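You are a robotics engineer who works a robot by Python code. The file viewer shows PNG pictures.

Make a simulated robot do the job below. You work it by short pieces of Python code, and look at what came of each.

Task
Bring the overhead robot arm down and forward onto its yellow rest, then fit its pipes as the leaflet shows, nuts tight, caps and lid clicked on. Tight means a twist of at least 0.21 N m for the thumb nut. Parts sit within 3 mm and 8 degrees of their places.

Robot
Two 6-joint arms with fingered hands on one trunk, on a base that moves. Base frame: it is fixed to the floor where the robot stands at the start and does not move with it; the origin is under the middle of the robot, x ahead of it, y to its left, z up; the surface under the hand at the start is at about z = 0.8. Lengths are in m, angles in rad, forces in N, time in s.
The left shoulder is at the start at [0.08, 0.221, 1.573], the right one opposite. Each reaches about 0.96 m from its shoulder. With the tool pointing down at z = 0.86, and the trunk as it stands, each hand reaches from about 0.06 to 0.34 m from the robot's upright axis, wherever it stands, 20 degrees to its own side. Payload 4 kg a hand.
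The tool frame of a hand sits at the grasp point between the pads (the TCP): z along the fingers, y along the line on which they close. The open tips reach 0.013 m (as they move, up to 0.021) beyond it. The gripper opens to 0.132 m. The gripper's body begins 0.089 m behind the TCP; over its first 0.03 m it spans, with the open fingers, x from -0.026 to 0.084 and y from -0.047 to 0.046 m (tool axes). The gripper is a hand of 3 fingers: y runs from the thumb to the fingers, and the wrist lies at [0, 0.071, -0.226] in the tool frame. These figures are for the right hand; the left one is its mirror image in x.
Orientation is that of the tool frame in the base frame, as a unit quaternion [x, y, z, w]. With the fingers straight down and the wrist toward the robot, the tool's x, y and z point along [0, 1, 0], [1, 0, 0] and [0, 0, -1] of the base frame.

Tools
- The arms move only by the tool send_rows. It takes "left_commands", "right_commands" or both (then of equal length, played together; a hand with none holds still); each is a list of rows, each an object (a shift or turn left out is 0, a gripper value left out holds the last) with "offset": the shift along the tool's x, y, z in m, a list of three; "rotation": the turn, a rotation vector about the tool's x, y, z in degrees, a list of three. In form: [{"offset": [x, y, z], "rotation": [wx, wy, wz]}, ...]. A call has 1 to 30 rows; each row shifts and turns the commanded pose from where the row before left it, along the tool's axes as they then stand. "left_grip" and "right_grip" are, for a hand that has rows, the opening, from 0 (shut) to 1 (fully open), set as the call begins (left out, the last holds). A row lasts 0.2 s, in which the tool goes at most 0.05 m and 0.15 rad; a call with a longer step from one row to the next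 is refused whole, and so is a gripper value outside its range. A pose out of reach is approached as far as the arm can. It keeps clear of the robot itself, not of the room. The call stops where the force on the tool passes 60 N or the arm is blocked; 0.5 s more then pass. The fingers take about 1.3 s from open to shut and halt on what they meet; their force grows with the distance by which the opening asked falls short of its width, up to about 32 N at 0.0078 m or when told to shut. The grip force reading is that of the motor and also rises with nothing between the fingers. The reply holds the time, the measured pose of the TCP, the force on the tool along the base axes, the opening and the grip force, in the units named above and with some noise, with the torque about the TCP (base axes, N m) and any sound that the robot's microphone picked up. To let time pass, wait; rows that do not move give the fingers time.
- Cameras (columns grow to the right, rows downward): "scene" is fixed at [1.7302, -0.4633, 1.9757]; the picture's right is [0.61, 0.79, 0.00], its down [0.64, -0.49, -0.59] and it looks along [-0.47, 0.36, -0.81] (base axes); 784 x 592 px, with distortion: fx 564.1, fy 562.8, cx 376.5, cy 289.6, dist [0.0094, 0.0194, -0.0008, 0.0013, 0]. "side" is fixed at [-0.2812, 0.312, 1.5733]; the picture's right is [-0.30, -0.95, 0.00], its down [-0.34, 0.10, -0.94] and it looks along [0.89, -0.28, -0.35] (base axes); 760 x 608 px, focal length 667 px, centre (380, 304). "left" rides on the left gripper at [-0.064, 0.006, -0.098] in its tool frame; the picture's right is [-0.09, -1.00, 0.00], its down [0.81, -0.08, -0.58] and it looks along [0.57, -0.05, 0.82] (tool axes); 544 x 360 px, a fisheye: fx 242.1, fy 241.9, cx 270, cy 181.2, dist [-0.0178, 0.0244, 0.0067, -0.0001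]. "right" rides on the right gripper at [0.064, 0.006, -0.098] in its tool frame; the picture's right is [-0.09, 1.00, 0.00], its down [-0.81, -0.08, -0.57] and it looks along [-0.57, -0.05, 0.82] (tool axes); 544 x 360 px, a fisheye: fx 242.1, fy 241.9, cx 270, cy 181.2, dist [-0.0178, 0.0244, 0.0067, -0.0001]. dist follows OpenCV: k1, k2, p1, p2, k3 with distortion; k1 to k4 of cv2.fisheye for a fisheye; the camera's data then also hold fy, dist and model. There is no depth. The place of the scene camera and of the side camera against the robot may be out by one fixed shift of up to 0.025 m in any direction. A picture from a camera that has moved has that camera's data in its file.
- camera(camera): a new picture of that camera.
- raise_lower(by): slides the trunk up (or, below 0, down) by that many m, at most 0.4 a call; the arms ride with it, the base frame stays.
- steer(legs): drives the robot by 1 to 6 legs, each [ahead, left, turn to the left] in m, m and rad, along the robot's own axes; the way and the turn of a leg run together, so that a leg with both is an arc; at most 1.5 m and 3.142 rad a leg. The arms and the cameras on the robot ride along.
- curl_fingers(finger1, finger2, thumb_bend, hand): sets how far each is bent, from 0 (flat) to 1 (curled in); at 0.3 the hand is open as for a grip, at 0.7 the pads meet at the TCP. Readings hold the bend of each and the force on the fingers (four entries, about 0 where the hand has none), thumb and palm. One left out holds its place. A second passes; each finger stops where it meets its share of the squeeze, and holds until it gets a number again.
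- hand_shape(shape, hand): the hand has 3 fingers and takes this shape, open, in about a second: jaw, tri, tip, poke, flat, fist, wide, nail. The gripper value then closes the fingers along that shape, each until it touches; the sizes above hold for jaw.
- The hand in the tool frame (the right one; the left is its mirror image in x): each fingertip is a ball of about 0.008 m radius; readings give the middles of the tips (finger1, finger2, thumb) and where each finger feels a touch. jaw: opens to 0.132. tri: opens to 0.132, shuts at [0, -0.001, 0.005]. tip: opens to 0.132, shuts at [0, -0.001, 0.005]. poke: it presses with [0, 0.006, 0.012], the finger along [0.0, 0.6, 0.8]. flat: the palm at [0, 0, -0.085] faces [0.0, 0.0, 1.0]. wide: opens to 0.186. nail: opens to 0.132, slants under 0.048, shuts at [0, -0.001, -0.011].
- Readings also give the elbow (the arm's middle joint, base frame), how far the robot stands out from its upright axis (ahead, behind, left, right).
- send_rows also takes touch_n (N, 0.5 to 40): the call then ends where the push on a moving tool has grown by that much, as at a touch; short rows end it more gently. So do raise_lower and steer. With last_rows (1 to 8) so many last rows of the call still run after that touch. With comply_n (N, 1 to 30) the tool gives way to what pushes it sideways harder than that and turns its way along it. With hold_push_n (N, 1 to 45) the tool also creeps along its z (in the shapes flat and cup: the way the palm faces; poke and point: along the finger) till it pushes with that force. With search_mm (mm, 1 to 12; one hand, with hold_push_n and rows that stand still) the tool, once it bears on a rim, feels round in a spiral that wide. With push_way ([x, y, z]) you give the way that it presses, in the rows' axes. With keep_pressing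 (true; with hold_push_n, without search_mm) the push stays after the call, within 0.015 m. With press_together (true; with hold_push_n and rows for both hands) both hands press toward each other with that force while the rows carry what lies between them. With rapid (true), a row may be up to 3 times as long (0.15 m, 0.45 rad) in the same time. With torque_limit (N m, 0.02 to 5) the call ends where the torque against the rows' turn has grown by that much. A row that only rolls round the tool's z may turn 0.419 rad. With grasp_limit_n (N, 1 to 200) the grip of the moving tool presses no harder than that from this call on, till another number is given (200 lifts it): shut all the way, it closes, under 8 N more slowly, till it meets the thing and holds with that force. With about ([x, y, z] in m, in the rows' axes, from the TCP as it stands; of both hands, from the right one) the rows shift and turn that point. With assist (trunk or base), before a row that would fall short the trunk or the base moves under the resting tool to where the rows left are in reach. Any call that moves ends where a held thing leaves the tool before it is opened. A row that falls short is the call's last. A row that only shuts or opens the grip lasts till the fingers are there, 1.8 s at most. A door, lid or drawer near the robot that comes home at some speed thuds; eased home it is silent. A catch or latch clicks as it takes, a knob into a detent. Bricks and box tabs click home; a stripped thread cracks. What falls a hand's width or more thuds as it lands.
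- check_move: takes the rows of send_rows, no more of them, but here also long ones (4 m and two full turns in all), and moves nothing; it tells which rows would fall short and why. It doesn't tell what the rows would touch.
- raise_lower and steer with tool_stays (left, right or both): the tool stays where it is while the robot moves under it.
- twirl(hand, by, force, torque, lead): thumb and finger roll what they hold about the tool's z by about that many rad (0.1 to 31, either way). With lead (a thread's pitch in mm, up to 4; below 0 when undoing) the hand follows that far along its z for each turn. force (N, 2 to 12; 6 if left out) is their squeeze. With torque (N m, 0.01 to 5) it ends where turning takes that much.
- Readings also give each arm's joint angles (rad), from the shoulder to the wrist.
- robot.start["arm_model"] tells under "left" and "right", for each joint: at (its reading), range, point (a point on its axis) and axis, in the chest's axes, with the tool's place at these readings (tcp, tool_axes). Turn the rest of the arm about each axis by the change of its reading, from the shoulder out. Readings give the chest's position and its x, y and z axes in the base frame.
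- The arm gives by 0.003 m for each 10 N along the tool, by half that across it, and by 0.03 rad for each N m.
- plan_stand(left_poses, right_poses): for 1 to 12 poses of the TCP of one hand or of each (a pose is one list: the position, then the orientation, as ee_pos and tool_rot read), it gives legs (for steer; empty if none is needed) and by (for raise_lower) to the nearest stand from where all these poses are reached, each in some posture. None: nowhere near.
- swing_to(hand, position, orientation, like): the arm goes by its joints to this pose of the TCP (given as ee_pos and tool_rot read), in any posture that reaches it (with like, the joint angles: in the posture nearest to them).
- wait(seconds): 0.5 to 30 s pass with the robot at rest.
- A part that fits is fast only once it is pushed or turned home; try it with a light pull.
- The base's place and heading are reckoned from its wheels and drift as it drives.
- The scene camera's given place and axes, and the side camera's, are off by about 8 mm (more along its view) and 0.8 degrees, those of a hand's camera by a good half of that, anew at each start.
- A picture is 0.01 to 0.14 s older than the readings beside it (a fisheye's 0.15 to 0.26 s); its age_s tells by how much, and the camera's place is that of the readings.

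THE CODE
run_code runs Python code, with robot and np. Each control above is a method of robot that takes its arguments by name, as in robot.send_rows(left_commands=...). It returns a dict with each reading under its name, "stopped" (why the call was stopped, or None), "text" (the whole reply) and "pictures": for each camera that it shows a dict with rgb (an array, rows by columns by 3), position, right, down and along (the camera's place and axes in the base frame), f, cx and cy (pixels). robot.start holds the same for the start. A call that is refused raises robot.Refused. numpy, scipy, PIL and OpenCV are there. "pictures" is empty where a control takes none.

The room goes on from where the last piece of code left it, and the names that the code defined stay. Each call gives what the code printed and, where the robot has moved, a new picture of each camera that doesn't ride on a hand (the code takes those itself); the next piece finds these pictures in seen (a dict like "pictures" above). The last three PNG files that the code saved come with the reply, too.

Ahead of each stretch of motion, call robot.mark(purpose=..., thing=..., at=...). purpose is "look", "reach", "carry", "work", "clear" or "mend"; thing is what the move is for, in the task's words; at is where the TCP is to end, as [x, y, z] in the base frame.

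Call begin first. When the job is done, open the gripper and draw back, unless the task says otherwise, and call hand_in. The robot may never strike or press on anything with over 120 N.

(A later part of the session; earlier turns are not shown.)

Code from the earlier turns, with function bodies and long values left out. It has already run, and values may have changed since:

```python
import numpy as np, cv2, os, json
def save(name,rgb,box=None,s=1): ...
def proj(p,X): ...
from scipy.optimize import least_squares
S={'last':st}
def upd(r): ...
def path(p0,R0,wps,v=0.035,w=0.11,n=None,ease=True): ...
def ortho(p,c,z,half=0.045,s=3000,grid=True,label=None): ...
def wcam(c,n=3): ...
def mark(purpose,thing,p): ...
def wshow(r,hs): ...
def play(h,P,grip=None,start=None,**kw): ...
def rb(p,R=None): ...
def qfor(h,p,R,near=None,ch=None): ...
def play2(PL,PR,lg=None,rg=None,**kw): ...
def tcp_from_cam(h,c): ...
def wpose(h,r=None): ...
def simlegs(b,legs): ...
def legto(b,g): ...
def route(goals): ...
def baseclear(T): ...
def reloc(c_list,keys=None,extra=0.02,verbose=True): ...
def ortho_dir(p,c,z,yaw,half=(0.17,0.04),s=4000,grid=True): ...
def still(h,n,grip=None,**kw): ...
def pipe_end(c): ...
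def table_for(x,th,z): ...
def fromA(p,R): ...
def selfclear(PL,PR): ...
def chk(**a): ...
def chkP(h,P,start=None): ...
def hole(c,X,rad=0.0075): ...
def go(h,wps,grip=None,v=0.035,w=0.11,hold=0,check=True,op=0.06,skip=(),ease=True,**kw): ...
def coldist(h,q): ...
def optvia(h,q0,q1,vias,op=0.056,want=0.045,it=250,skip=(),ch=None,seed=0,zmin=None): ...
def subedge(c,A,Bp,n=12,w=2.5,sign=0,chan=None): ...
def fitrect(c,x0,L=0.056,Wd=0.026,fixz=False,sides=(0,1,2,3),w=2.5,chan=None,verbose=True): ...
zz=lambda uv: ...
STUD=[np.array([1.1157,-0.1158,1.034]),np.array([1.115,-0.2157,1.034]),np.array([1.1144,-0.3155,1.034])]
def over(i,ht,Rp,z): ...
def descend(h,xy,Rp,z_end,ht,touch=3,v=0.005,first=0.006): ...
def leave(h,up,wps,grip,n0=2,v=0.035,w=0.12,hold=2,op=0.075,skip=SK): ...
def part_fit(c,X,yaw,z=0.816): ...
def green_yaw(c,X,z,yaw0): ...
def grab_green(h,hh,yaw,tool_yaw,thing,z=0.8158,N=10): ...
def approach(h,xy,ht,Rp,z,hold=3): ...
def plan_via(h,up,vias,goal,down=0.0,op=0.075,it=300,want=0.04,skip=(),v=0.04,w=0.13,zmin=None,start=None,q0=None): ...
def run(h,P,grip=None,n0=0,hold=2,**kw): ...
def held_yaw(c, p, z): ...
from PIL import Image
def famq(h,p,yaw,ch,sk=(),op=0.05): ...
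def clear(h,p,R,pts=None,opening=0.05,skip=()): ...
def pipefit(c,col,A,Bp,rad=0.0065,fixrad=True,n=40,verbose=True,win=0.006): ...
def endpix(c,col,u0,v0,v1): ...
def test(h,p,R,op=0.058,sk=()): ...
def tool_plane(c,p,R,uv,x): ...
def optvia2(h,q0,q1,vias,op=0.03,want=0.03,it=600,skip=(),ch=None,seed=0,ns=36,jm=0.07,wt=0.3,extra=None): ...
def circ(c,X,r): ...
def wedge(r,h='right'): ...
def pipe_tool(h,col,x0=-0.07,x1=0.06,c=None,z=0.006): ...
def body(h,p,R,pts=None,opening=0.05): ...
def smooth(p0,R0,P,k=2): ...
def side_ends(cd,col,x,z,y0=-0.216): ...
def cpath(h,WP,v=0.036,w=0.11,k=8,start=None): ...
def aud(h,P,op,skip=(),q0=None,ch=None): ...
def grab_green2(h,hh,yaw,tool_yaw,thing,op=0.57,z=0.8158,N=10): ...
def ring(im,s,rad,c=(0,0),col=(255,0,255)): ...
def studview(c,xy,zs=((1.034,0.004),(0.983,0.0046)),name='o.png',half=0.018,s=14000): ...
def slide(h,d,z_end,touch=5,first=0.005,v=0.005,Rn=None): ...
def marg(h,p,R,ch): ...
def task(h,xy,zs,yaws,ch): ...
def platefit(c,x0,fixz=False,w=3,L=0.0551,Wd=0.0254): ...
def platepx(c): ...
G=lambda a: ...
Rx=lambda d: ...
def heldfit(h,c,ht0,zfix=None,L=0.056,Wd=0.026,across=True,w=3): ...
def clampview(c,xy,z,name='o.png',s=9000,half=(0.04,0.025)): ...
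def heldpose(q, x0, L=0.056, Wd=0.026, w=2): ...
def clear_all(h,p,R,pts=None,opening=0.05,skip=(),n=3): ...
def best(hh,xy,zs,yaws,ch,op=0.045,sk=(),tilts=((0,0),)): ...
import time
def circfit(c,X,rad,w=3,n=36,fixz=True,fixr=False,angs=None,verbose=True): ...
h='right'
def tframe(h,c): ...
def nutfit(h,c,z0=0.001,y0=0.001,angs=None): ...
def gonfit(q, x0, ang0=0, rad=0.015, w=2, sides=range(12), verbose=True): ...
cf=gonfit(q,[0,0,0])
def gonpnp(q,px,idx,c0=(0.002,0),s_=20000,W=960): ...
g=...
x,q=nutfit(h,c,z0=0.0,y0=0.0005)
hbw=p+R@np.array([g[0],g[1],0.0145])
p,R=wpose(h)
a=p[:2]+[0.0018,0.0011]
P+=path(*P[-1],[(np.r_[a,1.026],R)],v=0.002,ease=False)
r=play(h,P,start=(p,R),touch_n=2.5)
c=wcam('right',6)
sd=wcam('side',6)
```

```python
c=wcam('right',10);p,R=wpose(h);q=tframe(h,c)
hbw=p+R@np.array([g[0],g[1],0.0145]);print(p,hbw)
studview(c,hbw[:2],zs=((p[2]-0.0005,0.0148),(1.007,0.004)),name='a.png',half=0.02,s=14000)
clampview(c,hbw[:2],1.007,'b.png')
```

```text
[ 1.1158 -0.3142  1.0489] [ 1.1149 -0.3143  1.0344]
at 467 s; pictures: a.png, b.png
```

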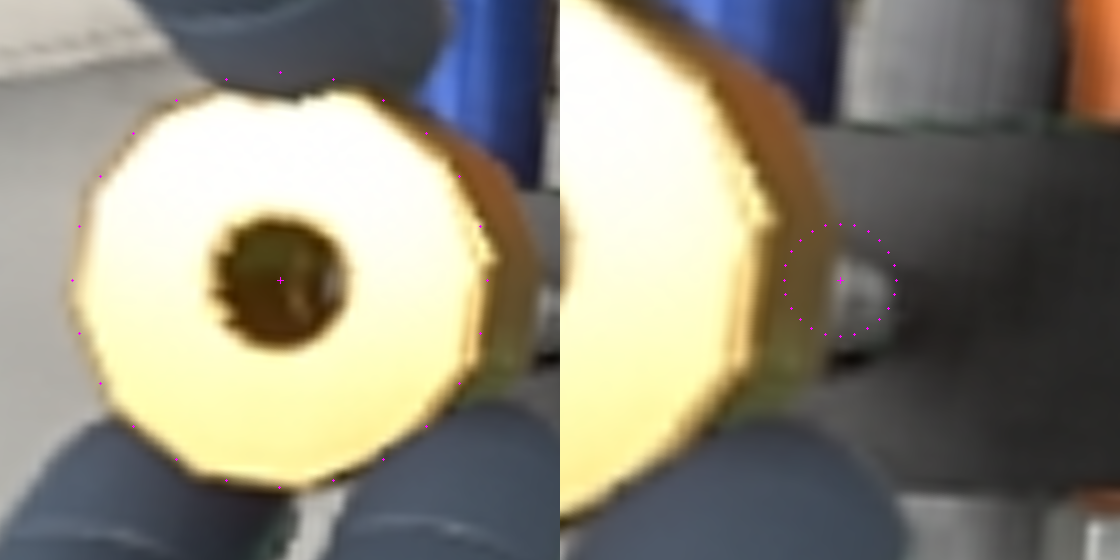

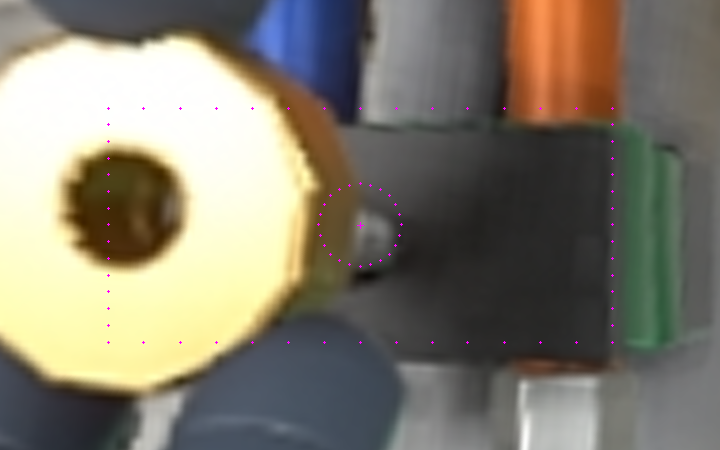

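```python
p,R=wpose(h);a=p[:2]+[0.0,-0.0015]
P=[(np.r_[a,p[2]],R),(np.r_[a,p[2]-0.001],R)];P+=path(*P[-1],[(np.r_[a,1.026],R)],v=0.0015,ease=False)
r=play(h,P,start=(p,R),touch_n=3.5)
c=wcam('right',8);p,R=wpose(h)
hbw=p+R@np.array([g[0],g[1],0.0145]);print(p,hbw)
studview(c,hbw[:2],zs=((p[2]-0.0005,0.0148),(1.007,0.004)),name='a.png',half=0.02,s=14000)
sd=wcam('side',6);save('c.png',sd['rgb'],(420,235,500,325),10);print({k:v for k,v in r.items() if 'sound' in k or 'heard' in k})
```

```text
t 471.1 stopped: stopped in row 17 (right hand): the force on the tool changed by as much as was asked; the commanded pose now lies on the row's line, as far along as the tool got base [ 1.1294 -0.7549  1.6838] chest z 1.5782
right p [ 1.1151 -0.3161  1.0266] z [ 0.005 -0.003 -1.   ] yaw -90.3 F [-2.1, 0.3, -1.5] M [0.02, 0.01, -0.02] w 0.0197 g 8.0 ff [4.3, 5.4, 0.0, 0.0, 8.2, 0.0] q [-0.588, -0.087, 0.0, 1.918, -0.449, -1.293, -2.431]
   right_touch : [[0.007, 0.0121, 0.0051], [-0.0073, 0.013, 0.005], [0.0001, -0.013, 0.0037]]
   stopped in row 17 (right hand) : the force on the tool changed by as much as was asked; the commanded pose now lies on the row's line, as far along as the tool got
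[ 1.1151 -0.3161  1.0266] [ 1.1142 -0.3162  1.0121]
{}
at 471 s; pictures: scene, side, a.png, c.png
```

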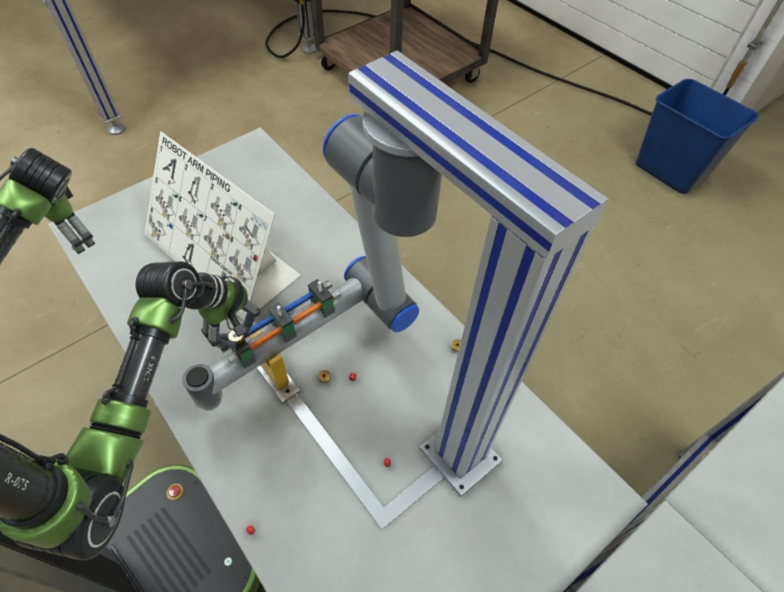

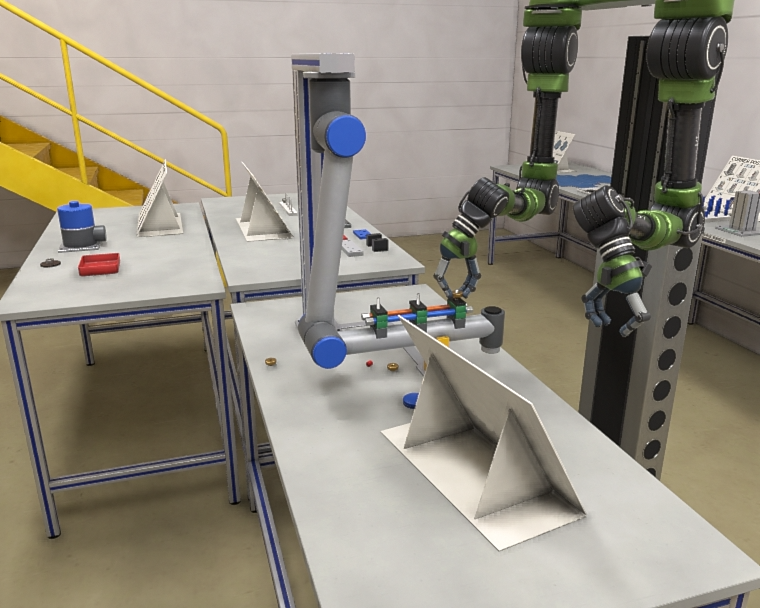

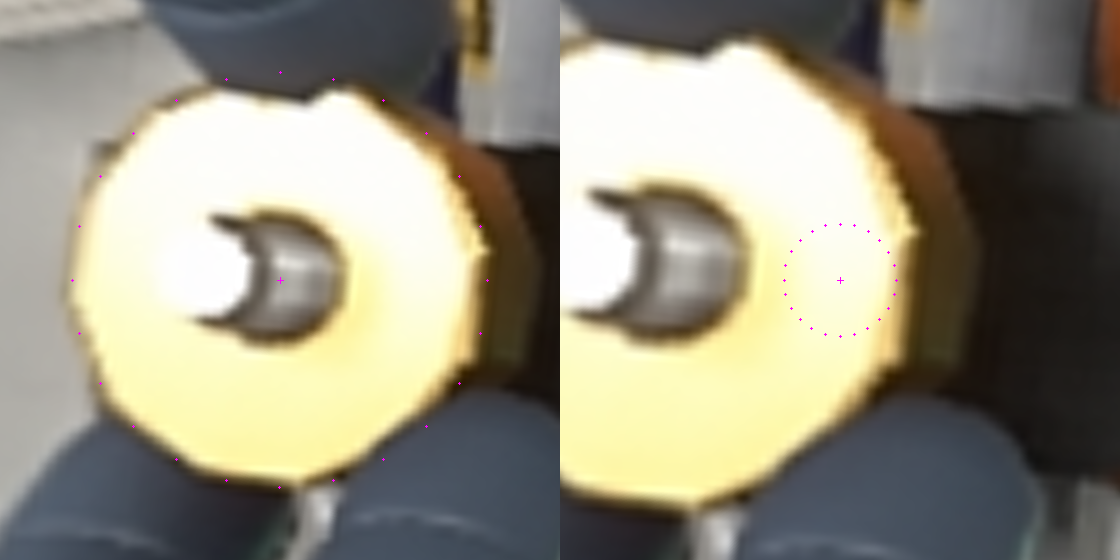

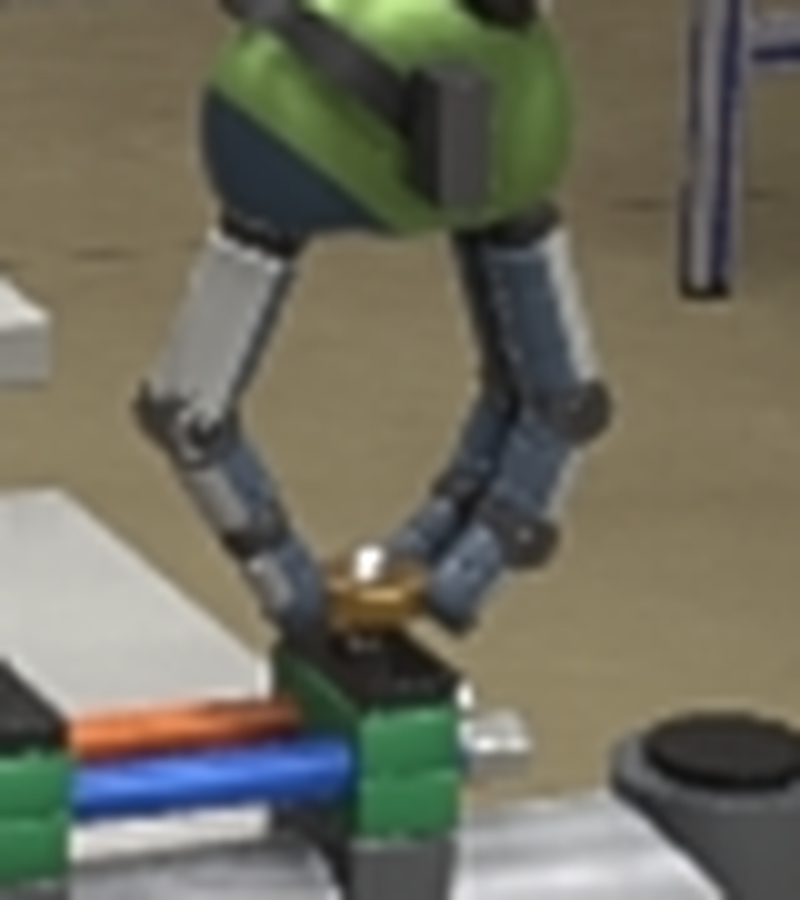

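```python
p,R=wpose(h)
r=upd(robot.send_rows(right_commands=[{'offset':[-0.0006,0,0.0005]}]+[{'offset':[0,0,0.001]}]*7,touch_n=4));wshow(r,[h])
r=still(h,2)
c=wcam('right',8);p,R=wpose(h);q=tframe(h,c)
hbw=p+R@np.array([g[0],g[1],0.0145]);print(p,hbw)
save('b.png',c['rgb'],(200,90,350,220),7)
sd=wcam('side',6);save('c.png',sd['rgb'],(420,245,500,335),10);print([k for k in r if 'left' not in k and 'right' not in k])
```

```text
t 472.8 stopped: stopped in row 6 (right hand): the force on the tool changed by as much as was asked; the commanded pose now lies on the row's line, as far along as the tool got base [ 1.1295 -0.7549  1.6838] chest z 1.579
right p [ 1.1149 -0.3159  1.0261] z [ 0.005 -0.002 -1.   ] yaw -90.3 F [-0.2, -1.0, 0.6] M [-0.03, 0.03, 0.01] w 0.02 g 8.3 ff [5.5, 5.4, 0.0, 0.1, 7.9, 0.0] q [-0.588, -0.086, 0.0, 1.915, -0.45, -1.292, -2.431]
   right_touch : [[0.0073, 0.012, 0.0051], [-0.0072, 0.0126, 0.0041], [0.0002, -0.0127, 0.0042]]
   stopped in row 6 (right hand) : the force on the tool changed by as much as was asked; the commanded pose now lies on the row's line, as far along as the tool got
t 473.2 stopped: None base [ 1.1295 -0.7549  1.6838] chest z 1.5791
right p [ 1.1143 -0.316   1.0261] z [ 0.002 -0.001 -1.   ] yaw -90.3 F [-1.4, -0.9, 1.0] M [0.0, 0.0, 0.05] w 0.02 g 8.0 ff [5.2, 5.8, 0.1, 0.1, 8.2, 0.0] q [-0.588, -0.087, 0.0, 1.915, -0.45, -1.29, -2.429]
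   left_mean force : [0.44, -0.25, -0.14]
   right_mean force : [-0.92, -1.12, 0.58]
   right_touch : [[0.0076, 0.0116, 0.0046], [-0.0071, 0.0135, 0.0036], [0.0, -0.0121, 0.0041]]
  tips [[0.0122, 0.0164, 0.0052], [-0.0114, 0.0171, 0.0051], [0.0001, -0.0198, 0.0041]]
[ 1.1143 -0.316   1.0261] [ 1.1134 -0.3161  1.0116]
['stopped', 'text', 'time', 'robot x, y, heading', 'stands out', 'chest position', 'chest axes', 'pictures']
at 473 s; pictures: scene, side, b.png, c.png
```

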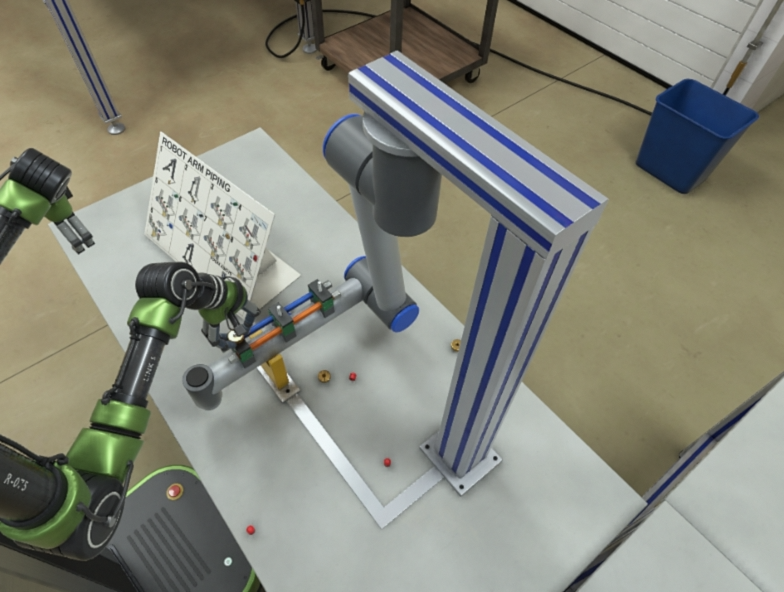

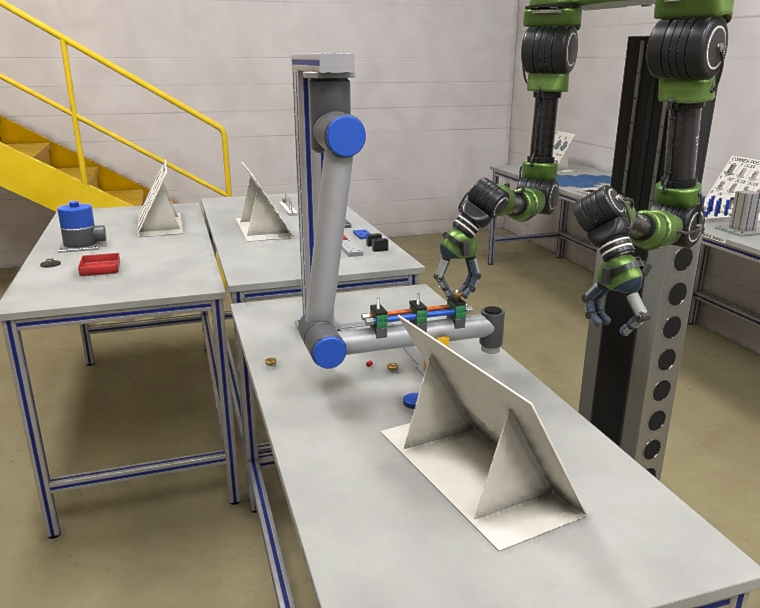

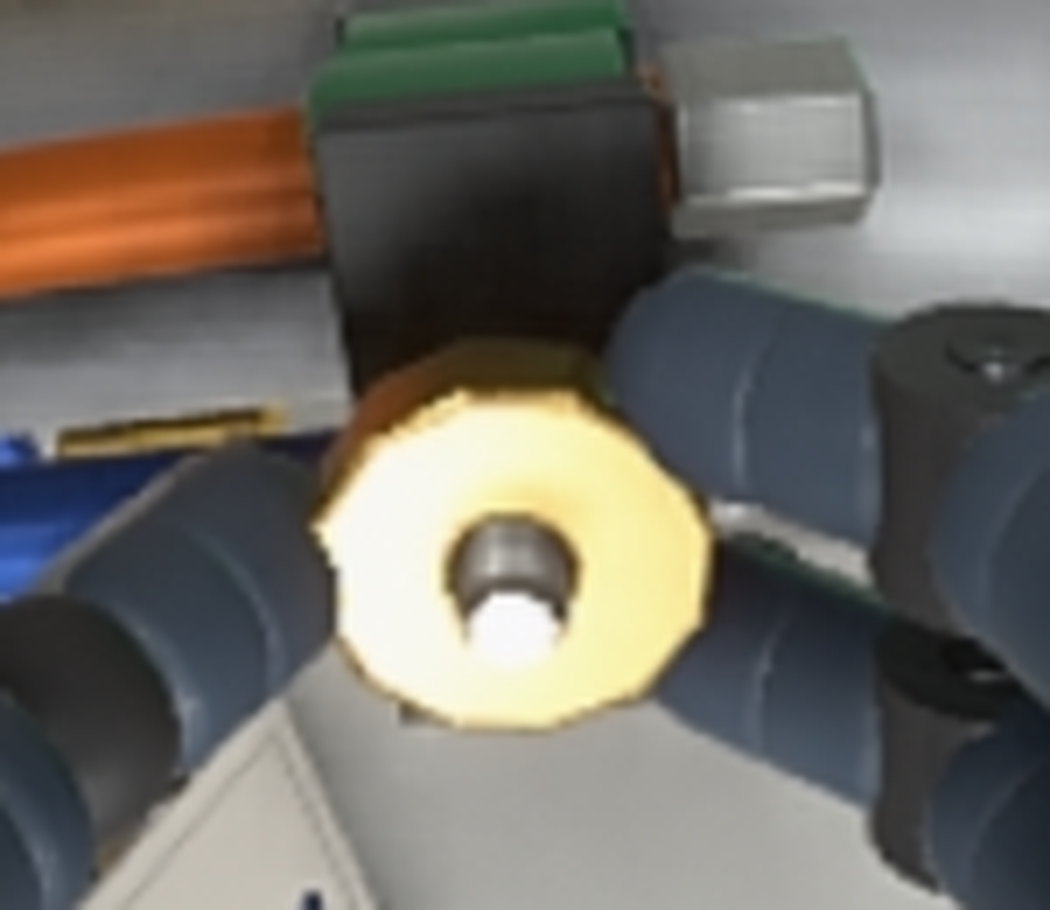

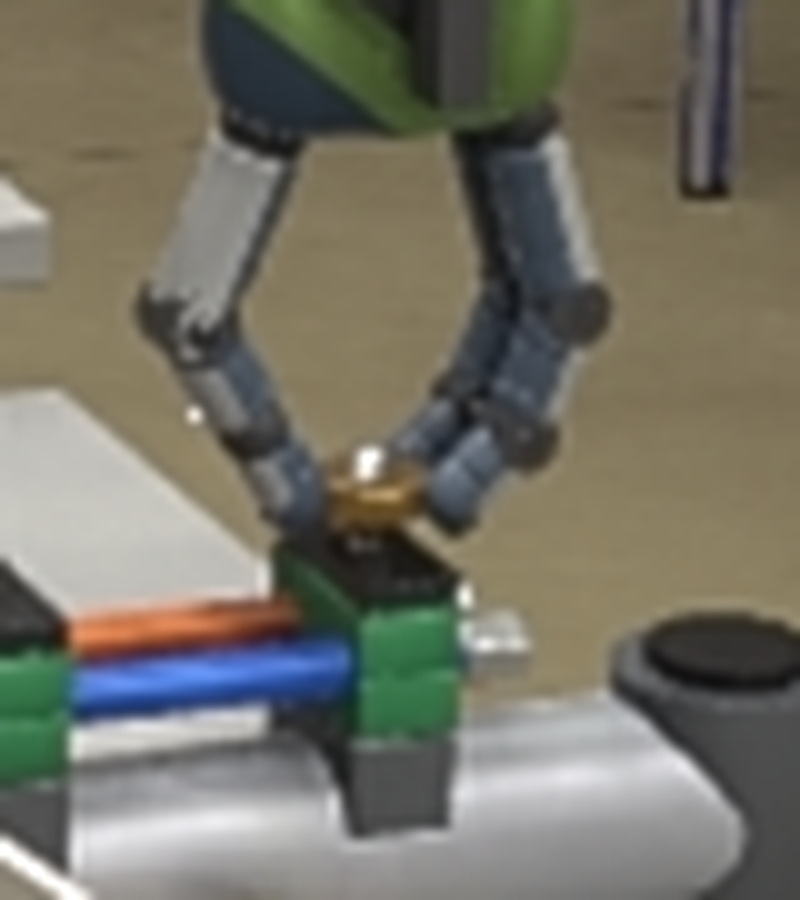

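```python
p,R=wpose(h);mark('work','thumb nut on stud 3',p+[0,0,-0.005]);c0=c
r=upd(robot.twirl(hand='right',by=6.3,lead=1.25,force=6,torque=0.28));wshow(r,[h]);print([l for l in r['text'].split('\n') if not l.startswith('left') ][-14:])
c=wcam('right',8);save('b.png',c['rgb'],(200,90,350,220),7)
sd=wcam('side',6);save('c.png',sd['rgb'],(420,245,500,335),10)
```

```text
t 529.1 stopped: None base [ 1.1295 -0.7549  1.6838] chest z 1.5791
right p [ 1.1146 -0.3167  1.0233] z [ 0.001  0.011 -1.   ] yaw -121.4 F [-0.4, 0.5, -0.3] M [-0.02, -0.01, 0.0] w 0.0285 g 0.0 ff [0.1, 0.0, 0.0, 0.0, 0.0, 0.0] q [-0.653, -0.01, 0.0, 1.826, -0.681, -1.59, -1.916]
   left_mean force : [-0.07, 0.31, -0.08]
   right_mean force : [-0.25, -0.23, -0.26]
   fingers rolled : 6.301
   strokes : 8
['right_grasp_force: 0.0', 'right_shape: tip', 'right_bend: [0.61, 0.61, 0.61]', 'right_finger forces: [0.1, 0.0, 0.0, 0.0, 0.0, 0.0]', 'right_fingertips: [[0.0123, 0.0231, 0.0045], [-0.0121, 0.0226, 0.0045], [0.0001, -0.024, 0.0051]]', 'right_joint angles: [-0.653, -0.01, 0.0, 1.826, -0.681, -1.59, -1.916]', 'right_elbow: [1.3107, -0.6222, 1.2033]', 'trunk travel left (down, up): [-0.832, 0.008]', 'robot x, y, heading: [1.1284, -0.7523, 1.695]', 'stands out: [0.495, 0.29, 0.453, 0.321]', 'chest position: [1.1236, -0.7527, 1.5791]', 'chest axes: [[-0.1237, 0.9923, -0.0013], [-0.9923, -0.1237, -0.0005], [-0.0007, 0.0012, 1.0]]', 'fingers rolled: 6.301', 'strokes: 8']
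at 529 s; pictures: scene, side, b.png, c.png
```

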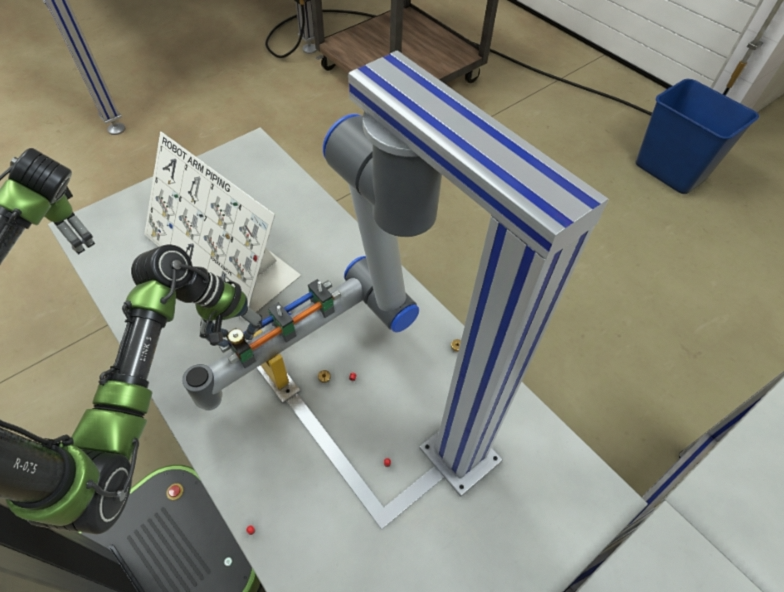

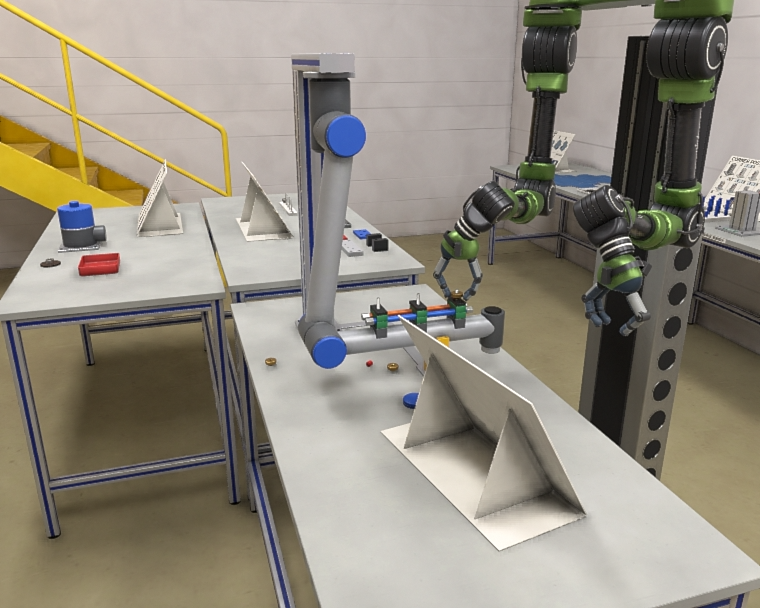

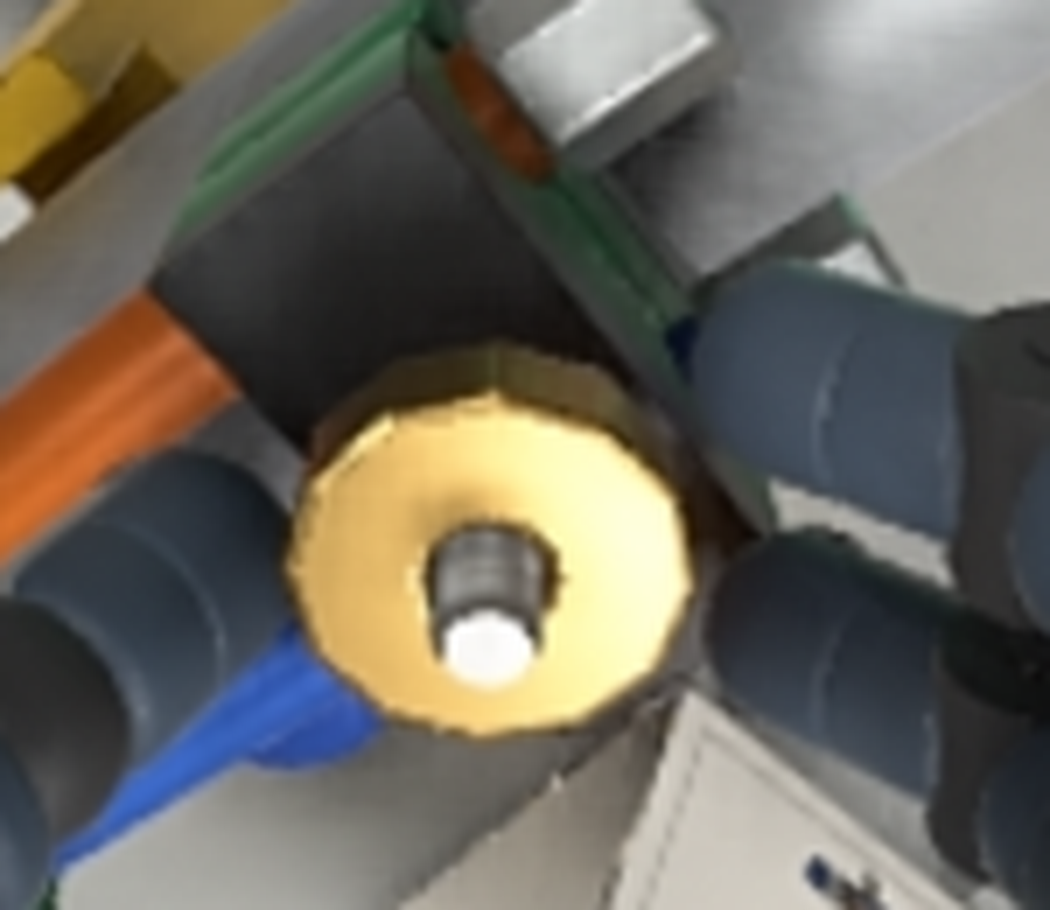

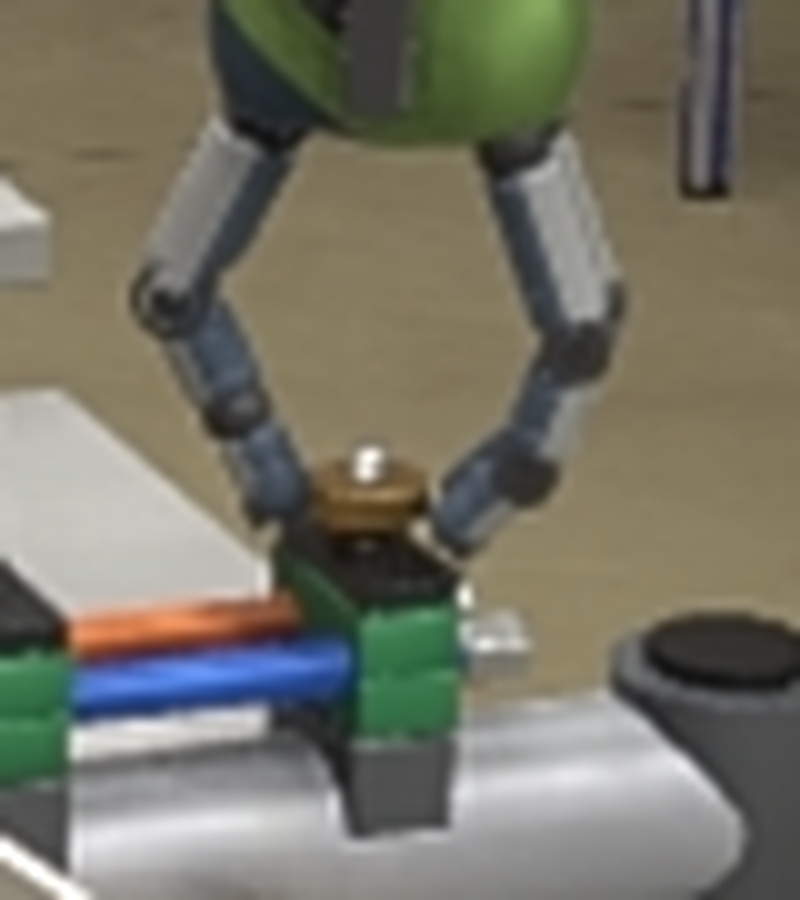

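```python
c=wcam('right',10);p,R=wpose(h);q=tframe(h,c)
xp=fitrect(c,[1.1145,-0.3172,1.007,0],L=0.0551,Wd=0.0254,fixz=False,w=2,sides=(0,1,2))
print('plate top in tool',p[2]-xp[2])
Image.fromarray(ortho(q,(0.002,0),0.0,0.024,20000,grid=True)).save('a.png')
clampview(c,xp[:2],xp[2],'b.png')
print(r['text'][-900:])
```

```text
rect [ 1.1159 -0.317   1.0096] yaw -0.08 med res 0.14 [11, 3, 7]
plate top in tool 0.013679312138375588
1, -1.976]
left_elbow: [0.9255, -0.766, 1.2086]
right_ee_pos: [1.1078, -0.3158, 1.0238]
right_tool_rot: [0.964, -0.266, -0.002, -0.006]
right_contact_force: [-0.4, 0.5, -0.3]
right_mean force: [-0.25, -0.23, -0.26]
right_moment: [-0.02, -0.01, 0.0]
right_width: 0.0285
right_grasp_force: 0.0
right_shape: tip
right_bend: [0.61, 0.61, 0.61]
right_finger forces: [0.1, 0.0, 0.0, 0.0, 0.0, 0.0]
right_fingertips: [[0.0123, 0.0231, 0.0045], [-0.0121, 0.0226, 0.0045], [0.0001, -0.024, 0.0051]]
right_joint angles: [-0.653, -0.01, 0.0, 1.826, -0.681, -1.59, -1.916]
right_elbow: [1.3107, -0.6222, 1.2033]
trunk travel left (down, up): [-0.832, 0.008]
robot x, y, heading: [1.1284, -0.7523, 1.695]
stands out: [0.495, 0.29, 0.453, 0.321]
chest position: [1.1236, -0.7527, 1.5791]
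chest axes: [[-0.1237, 0.9923, -0.0013], [-0.9923, -0.1237, -0.0005], [-0.0007, 0.0012, 1.0]]
fingers rolled: 6.301
strokes: 8
at 529 s; pictures: a.png, b.png
```

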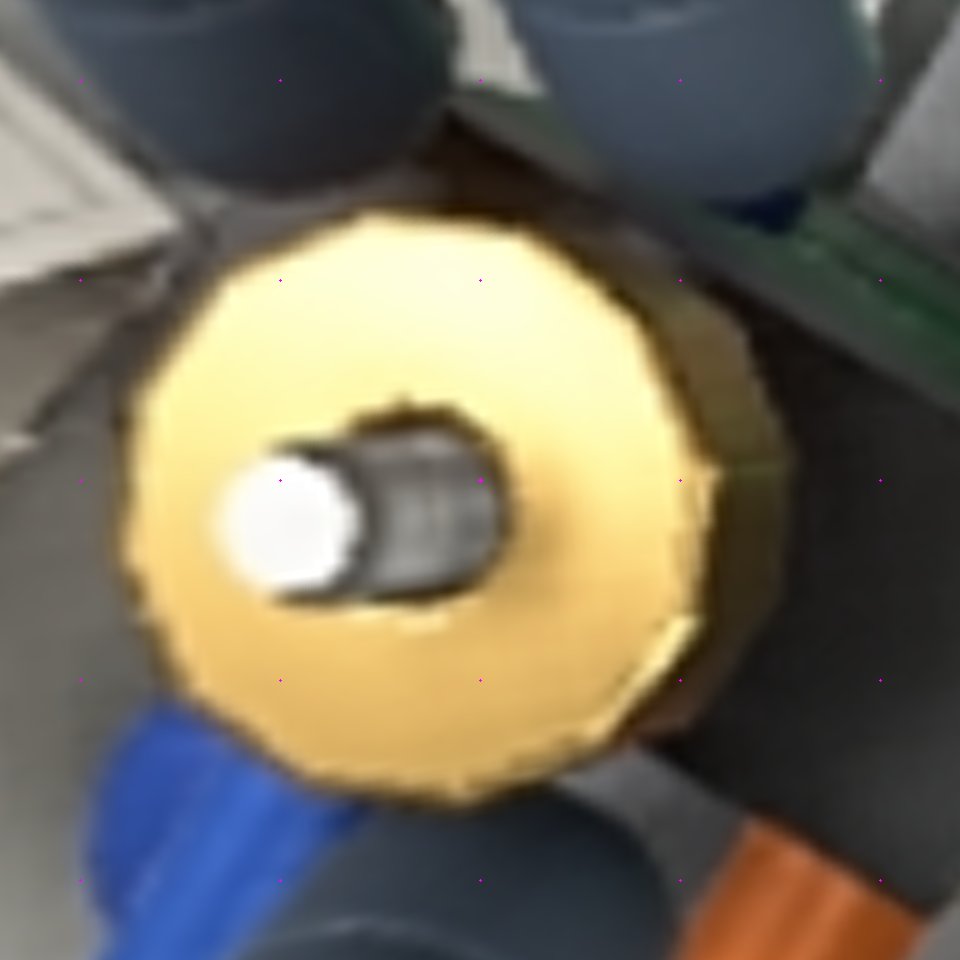

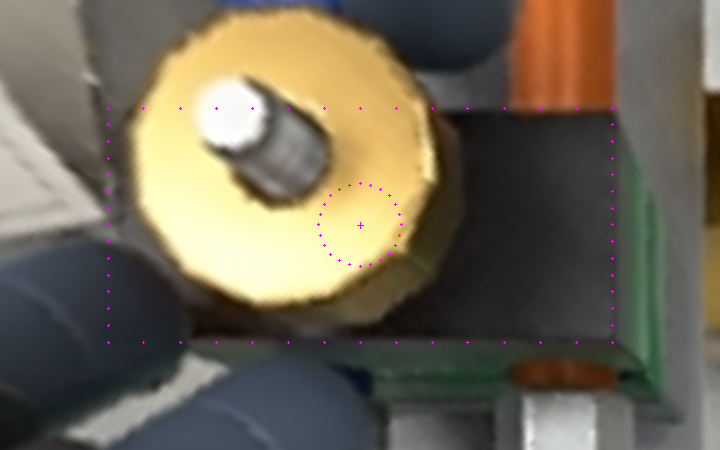

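```python
t0=time.time()
r=upd(robot.twirl(hand='right',by=15.7,lead=0.6,force=6,torque=0.3));wshow(r,[h]);print(r['text'][-200:],time.time()-t0)
c=wcam('right',10);p,R=wpose(h);q=tframe(h,c)
Image.fromarray(ortho(q,(0.002,0),0.0,0.024,20000,grid=True)).save('a.png')
clampview(c,(1.1148,-0.317),p[2]-0.017,'b.png')
sd=wcam('side',6);save('c.png',sd['rgb'],(420,245,500,335),10)
```

```text
t 592.5 stopped: None base [ 1.1295 -0.7549  1.6838] chest z 1.5791
right p [ 1.1131 -0.3172  1.0223] z [-0.016  0.023 -1.   ] yaw -142.0 F [-0.1, 0.0, 0.5] M [0.02, 0.0, -0.01] w 0.0305 g 0.1 ff [0.1, 0.0, 0.0, 0.0, 0.2, 0.1] q [-0.656, 0.045, 0.0, 1.759, -0.719, -1.794, -1.623]
   left_mean force : [0.09, -0.05, -0.24]
   right_mean force : [-0.38, -0.19, -0.28]
   fingers rolled : 8.378
   strokes : 8
out: [0.481, 0.29, 0.453, 0.32]
chest position: [1.1236, -0.7526, 1.5791]
chest axes: [[-0.1237, 0.9923, -0.0013], [-0.9923, -0.1237, -0.0005], [-0.0007, 0.0012, 1.0]]
fingers rolled: 8.378
strokes: 8 163.65451312065125
at 593 s; pictures: scene, side, a.png, b.png, c.png
```

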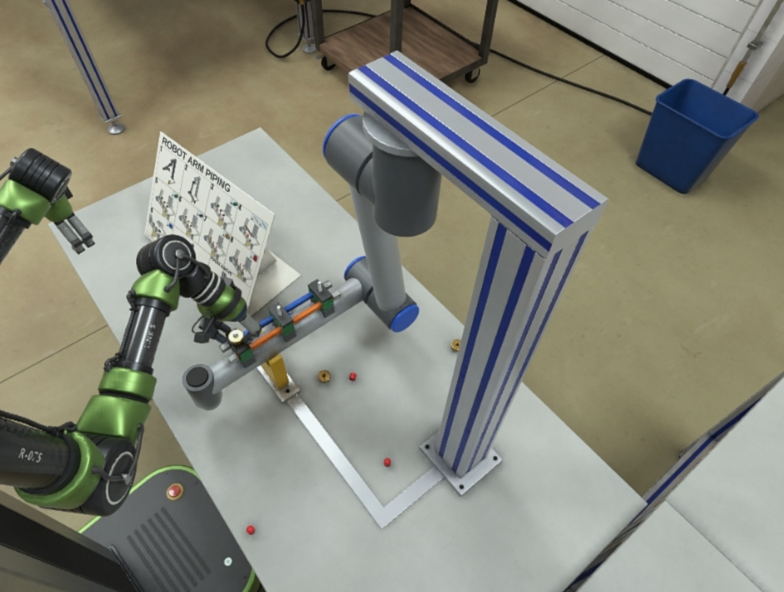

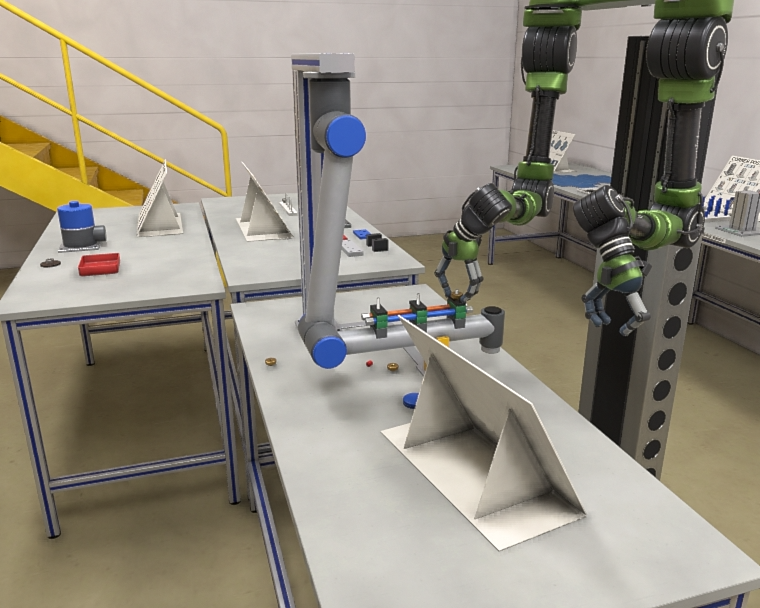

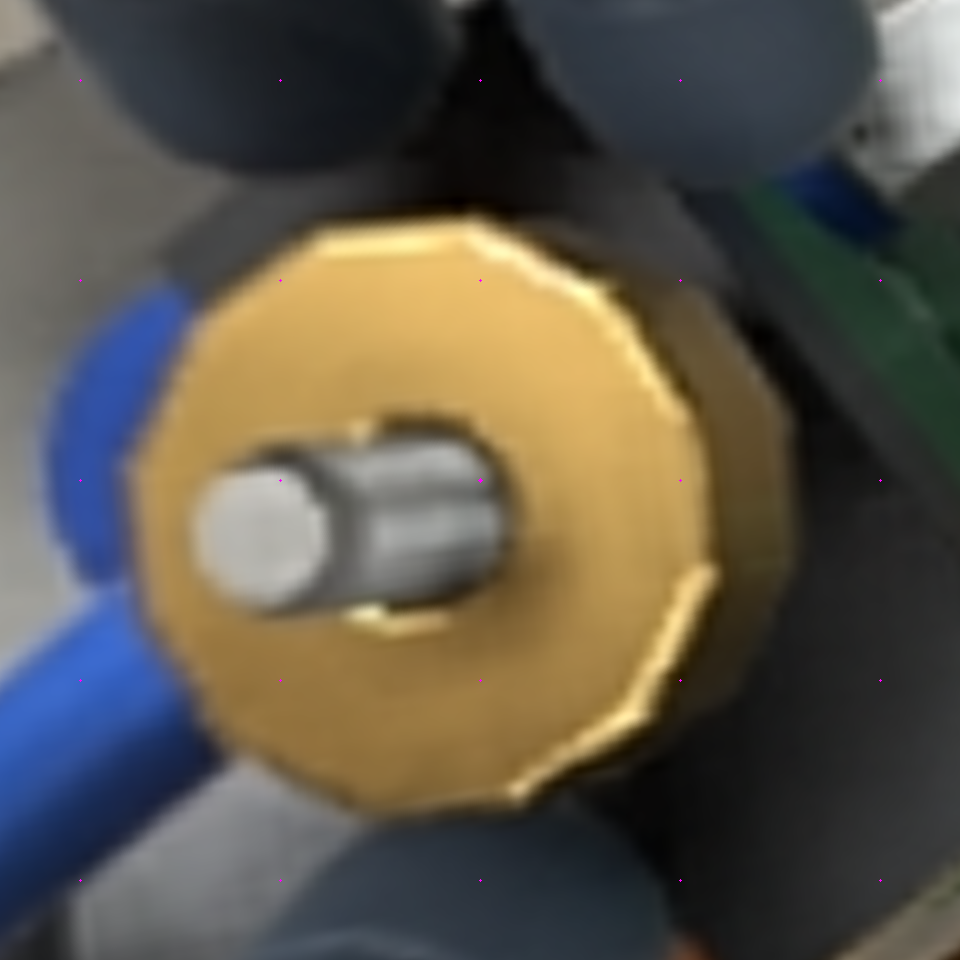

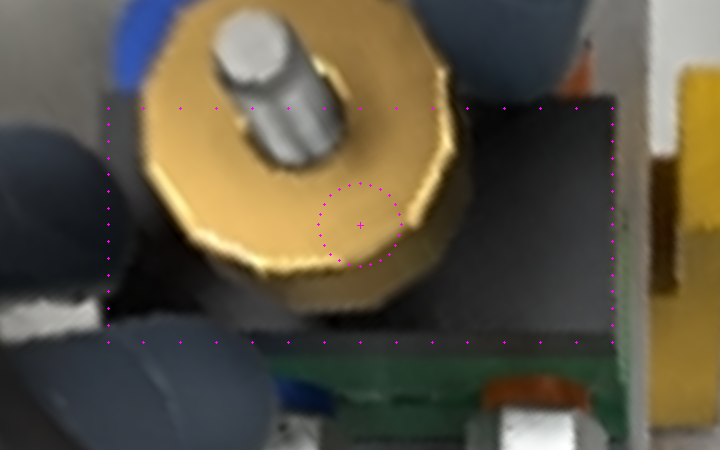

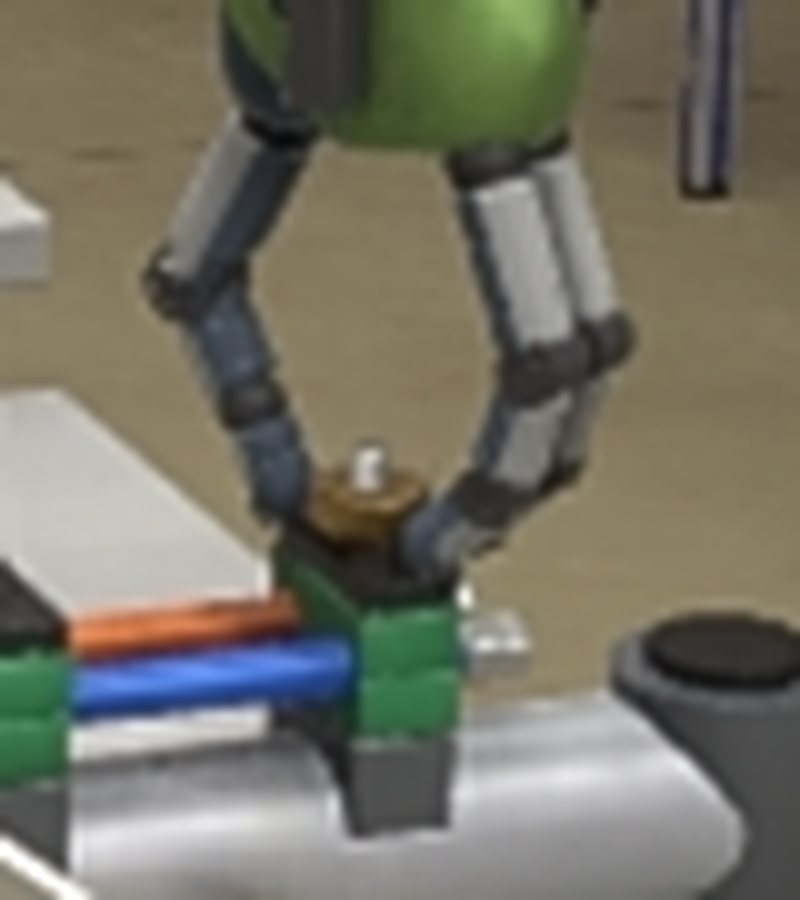

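```python
def tw(by=15,lead=0.1,force=6,torque=0.3,i=2):
    t0=time.time()
    r=upd(robot.twirl(hand='right',by=by,lead=lead,force=force,torque=torque));wshow(r,['right']);print(r['text'].split('chest axes')[1][80:],round(time.time()-t0))
    c=wcam('right',8);p,R=wpose('right');q=tframe('right',c)
    Image.fromarray(ortho(q,(0.002,0),0.0,0.024,20000,grid=True)).save('a.png')
    clampview(c,STUD[i][:2]+[0.0004,-0.001],p[2]-0.0155,'b.png')
    return r,c
r,c=tw()
sd=wcam('side',6);save('c.png',sd['rgb'],(420,245,500,335),10)
```

```text
t 656.2 stopped: None base [ 1.1295 -0.7549  1.6838] chest z 1.5791
right p [ 1.1165 -0.3173  1.0222] z [-0.025  0.041 -0.999] yaw -142.6 F [-0.6, -0.3, 0.5] M [0.02, -0.02, 0.0] w 0.0321 g 0.1 ff [0.0, 0.1, 0.0, 0.0, 0.0, 0.1] q [-0.654, 0.035, 0.0, 1.77, -0.724, -1.785, -1.606]
   left_mean force : [0.06, -0.02, 0.0]
   right_mean force : [0.03, -0.48, -0.37]
   fingers rolled : 8.378
   strokes : 8
0]]
fingers rolled: 8.378
strokes: 8 197
at 656 s; pictures: scene, side, a.png, b.png, c.png
```

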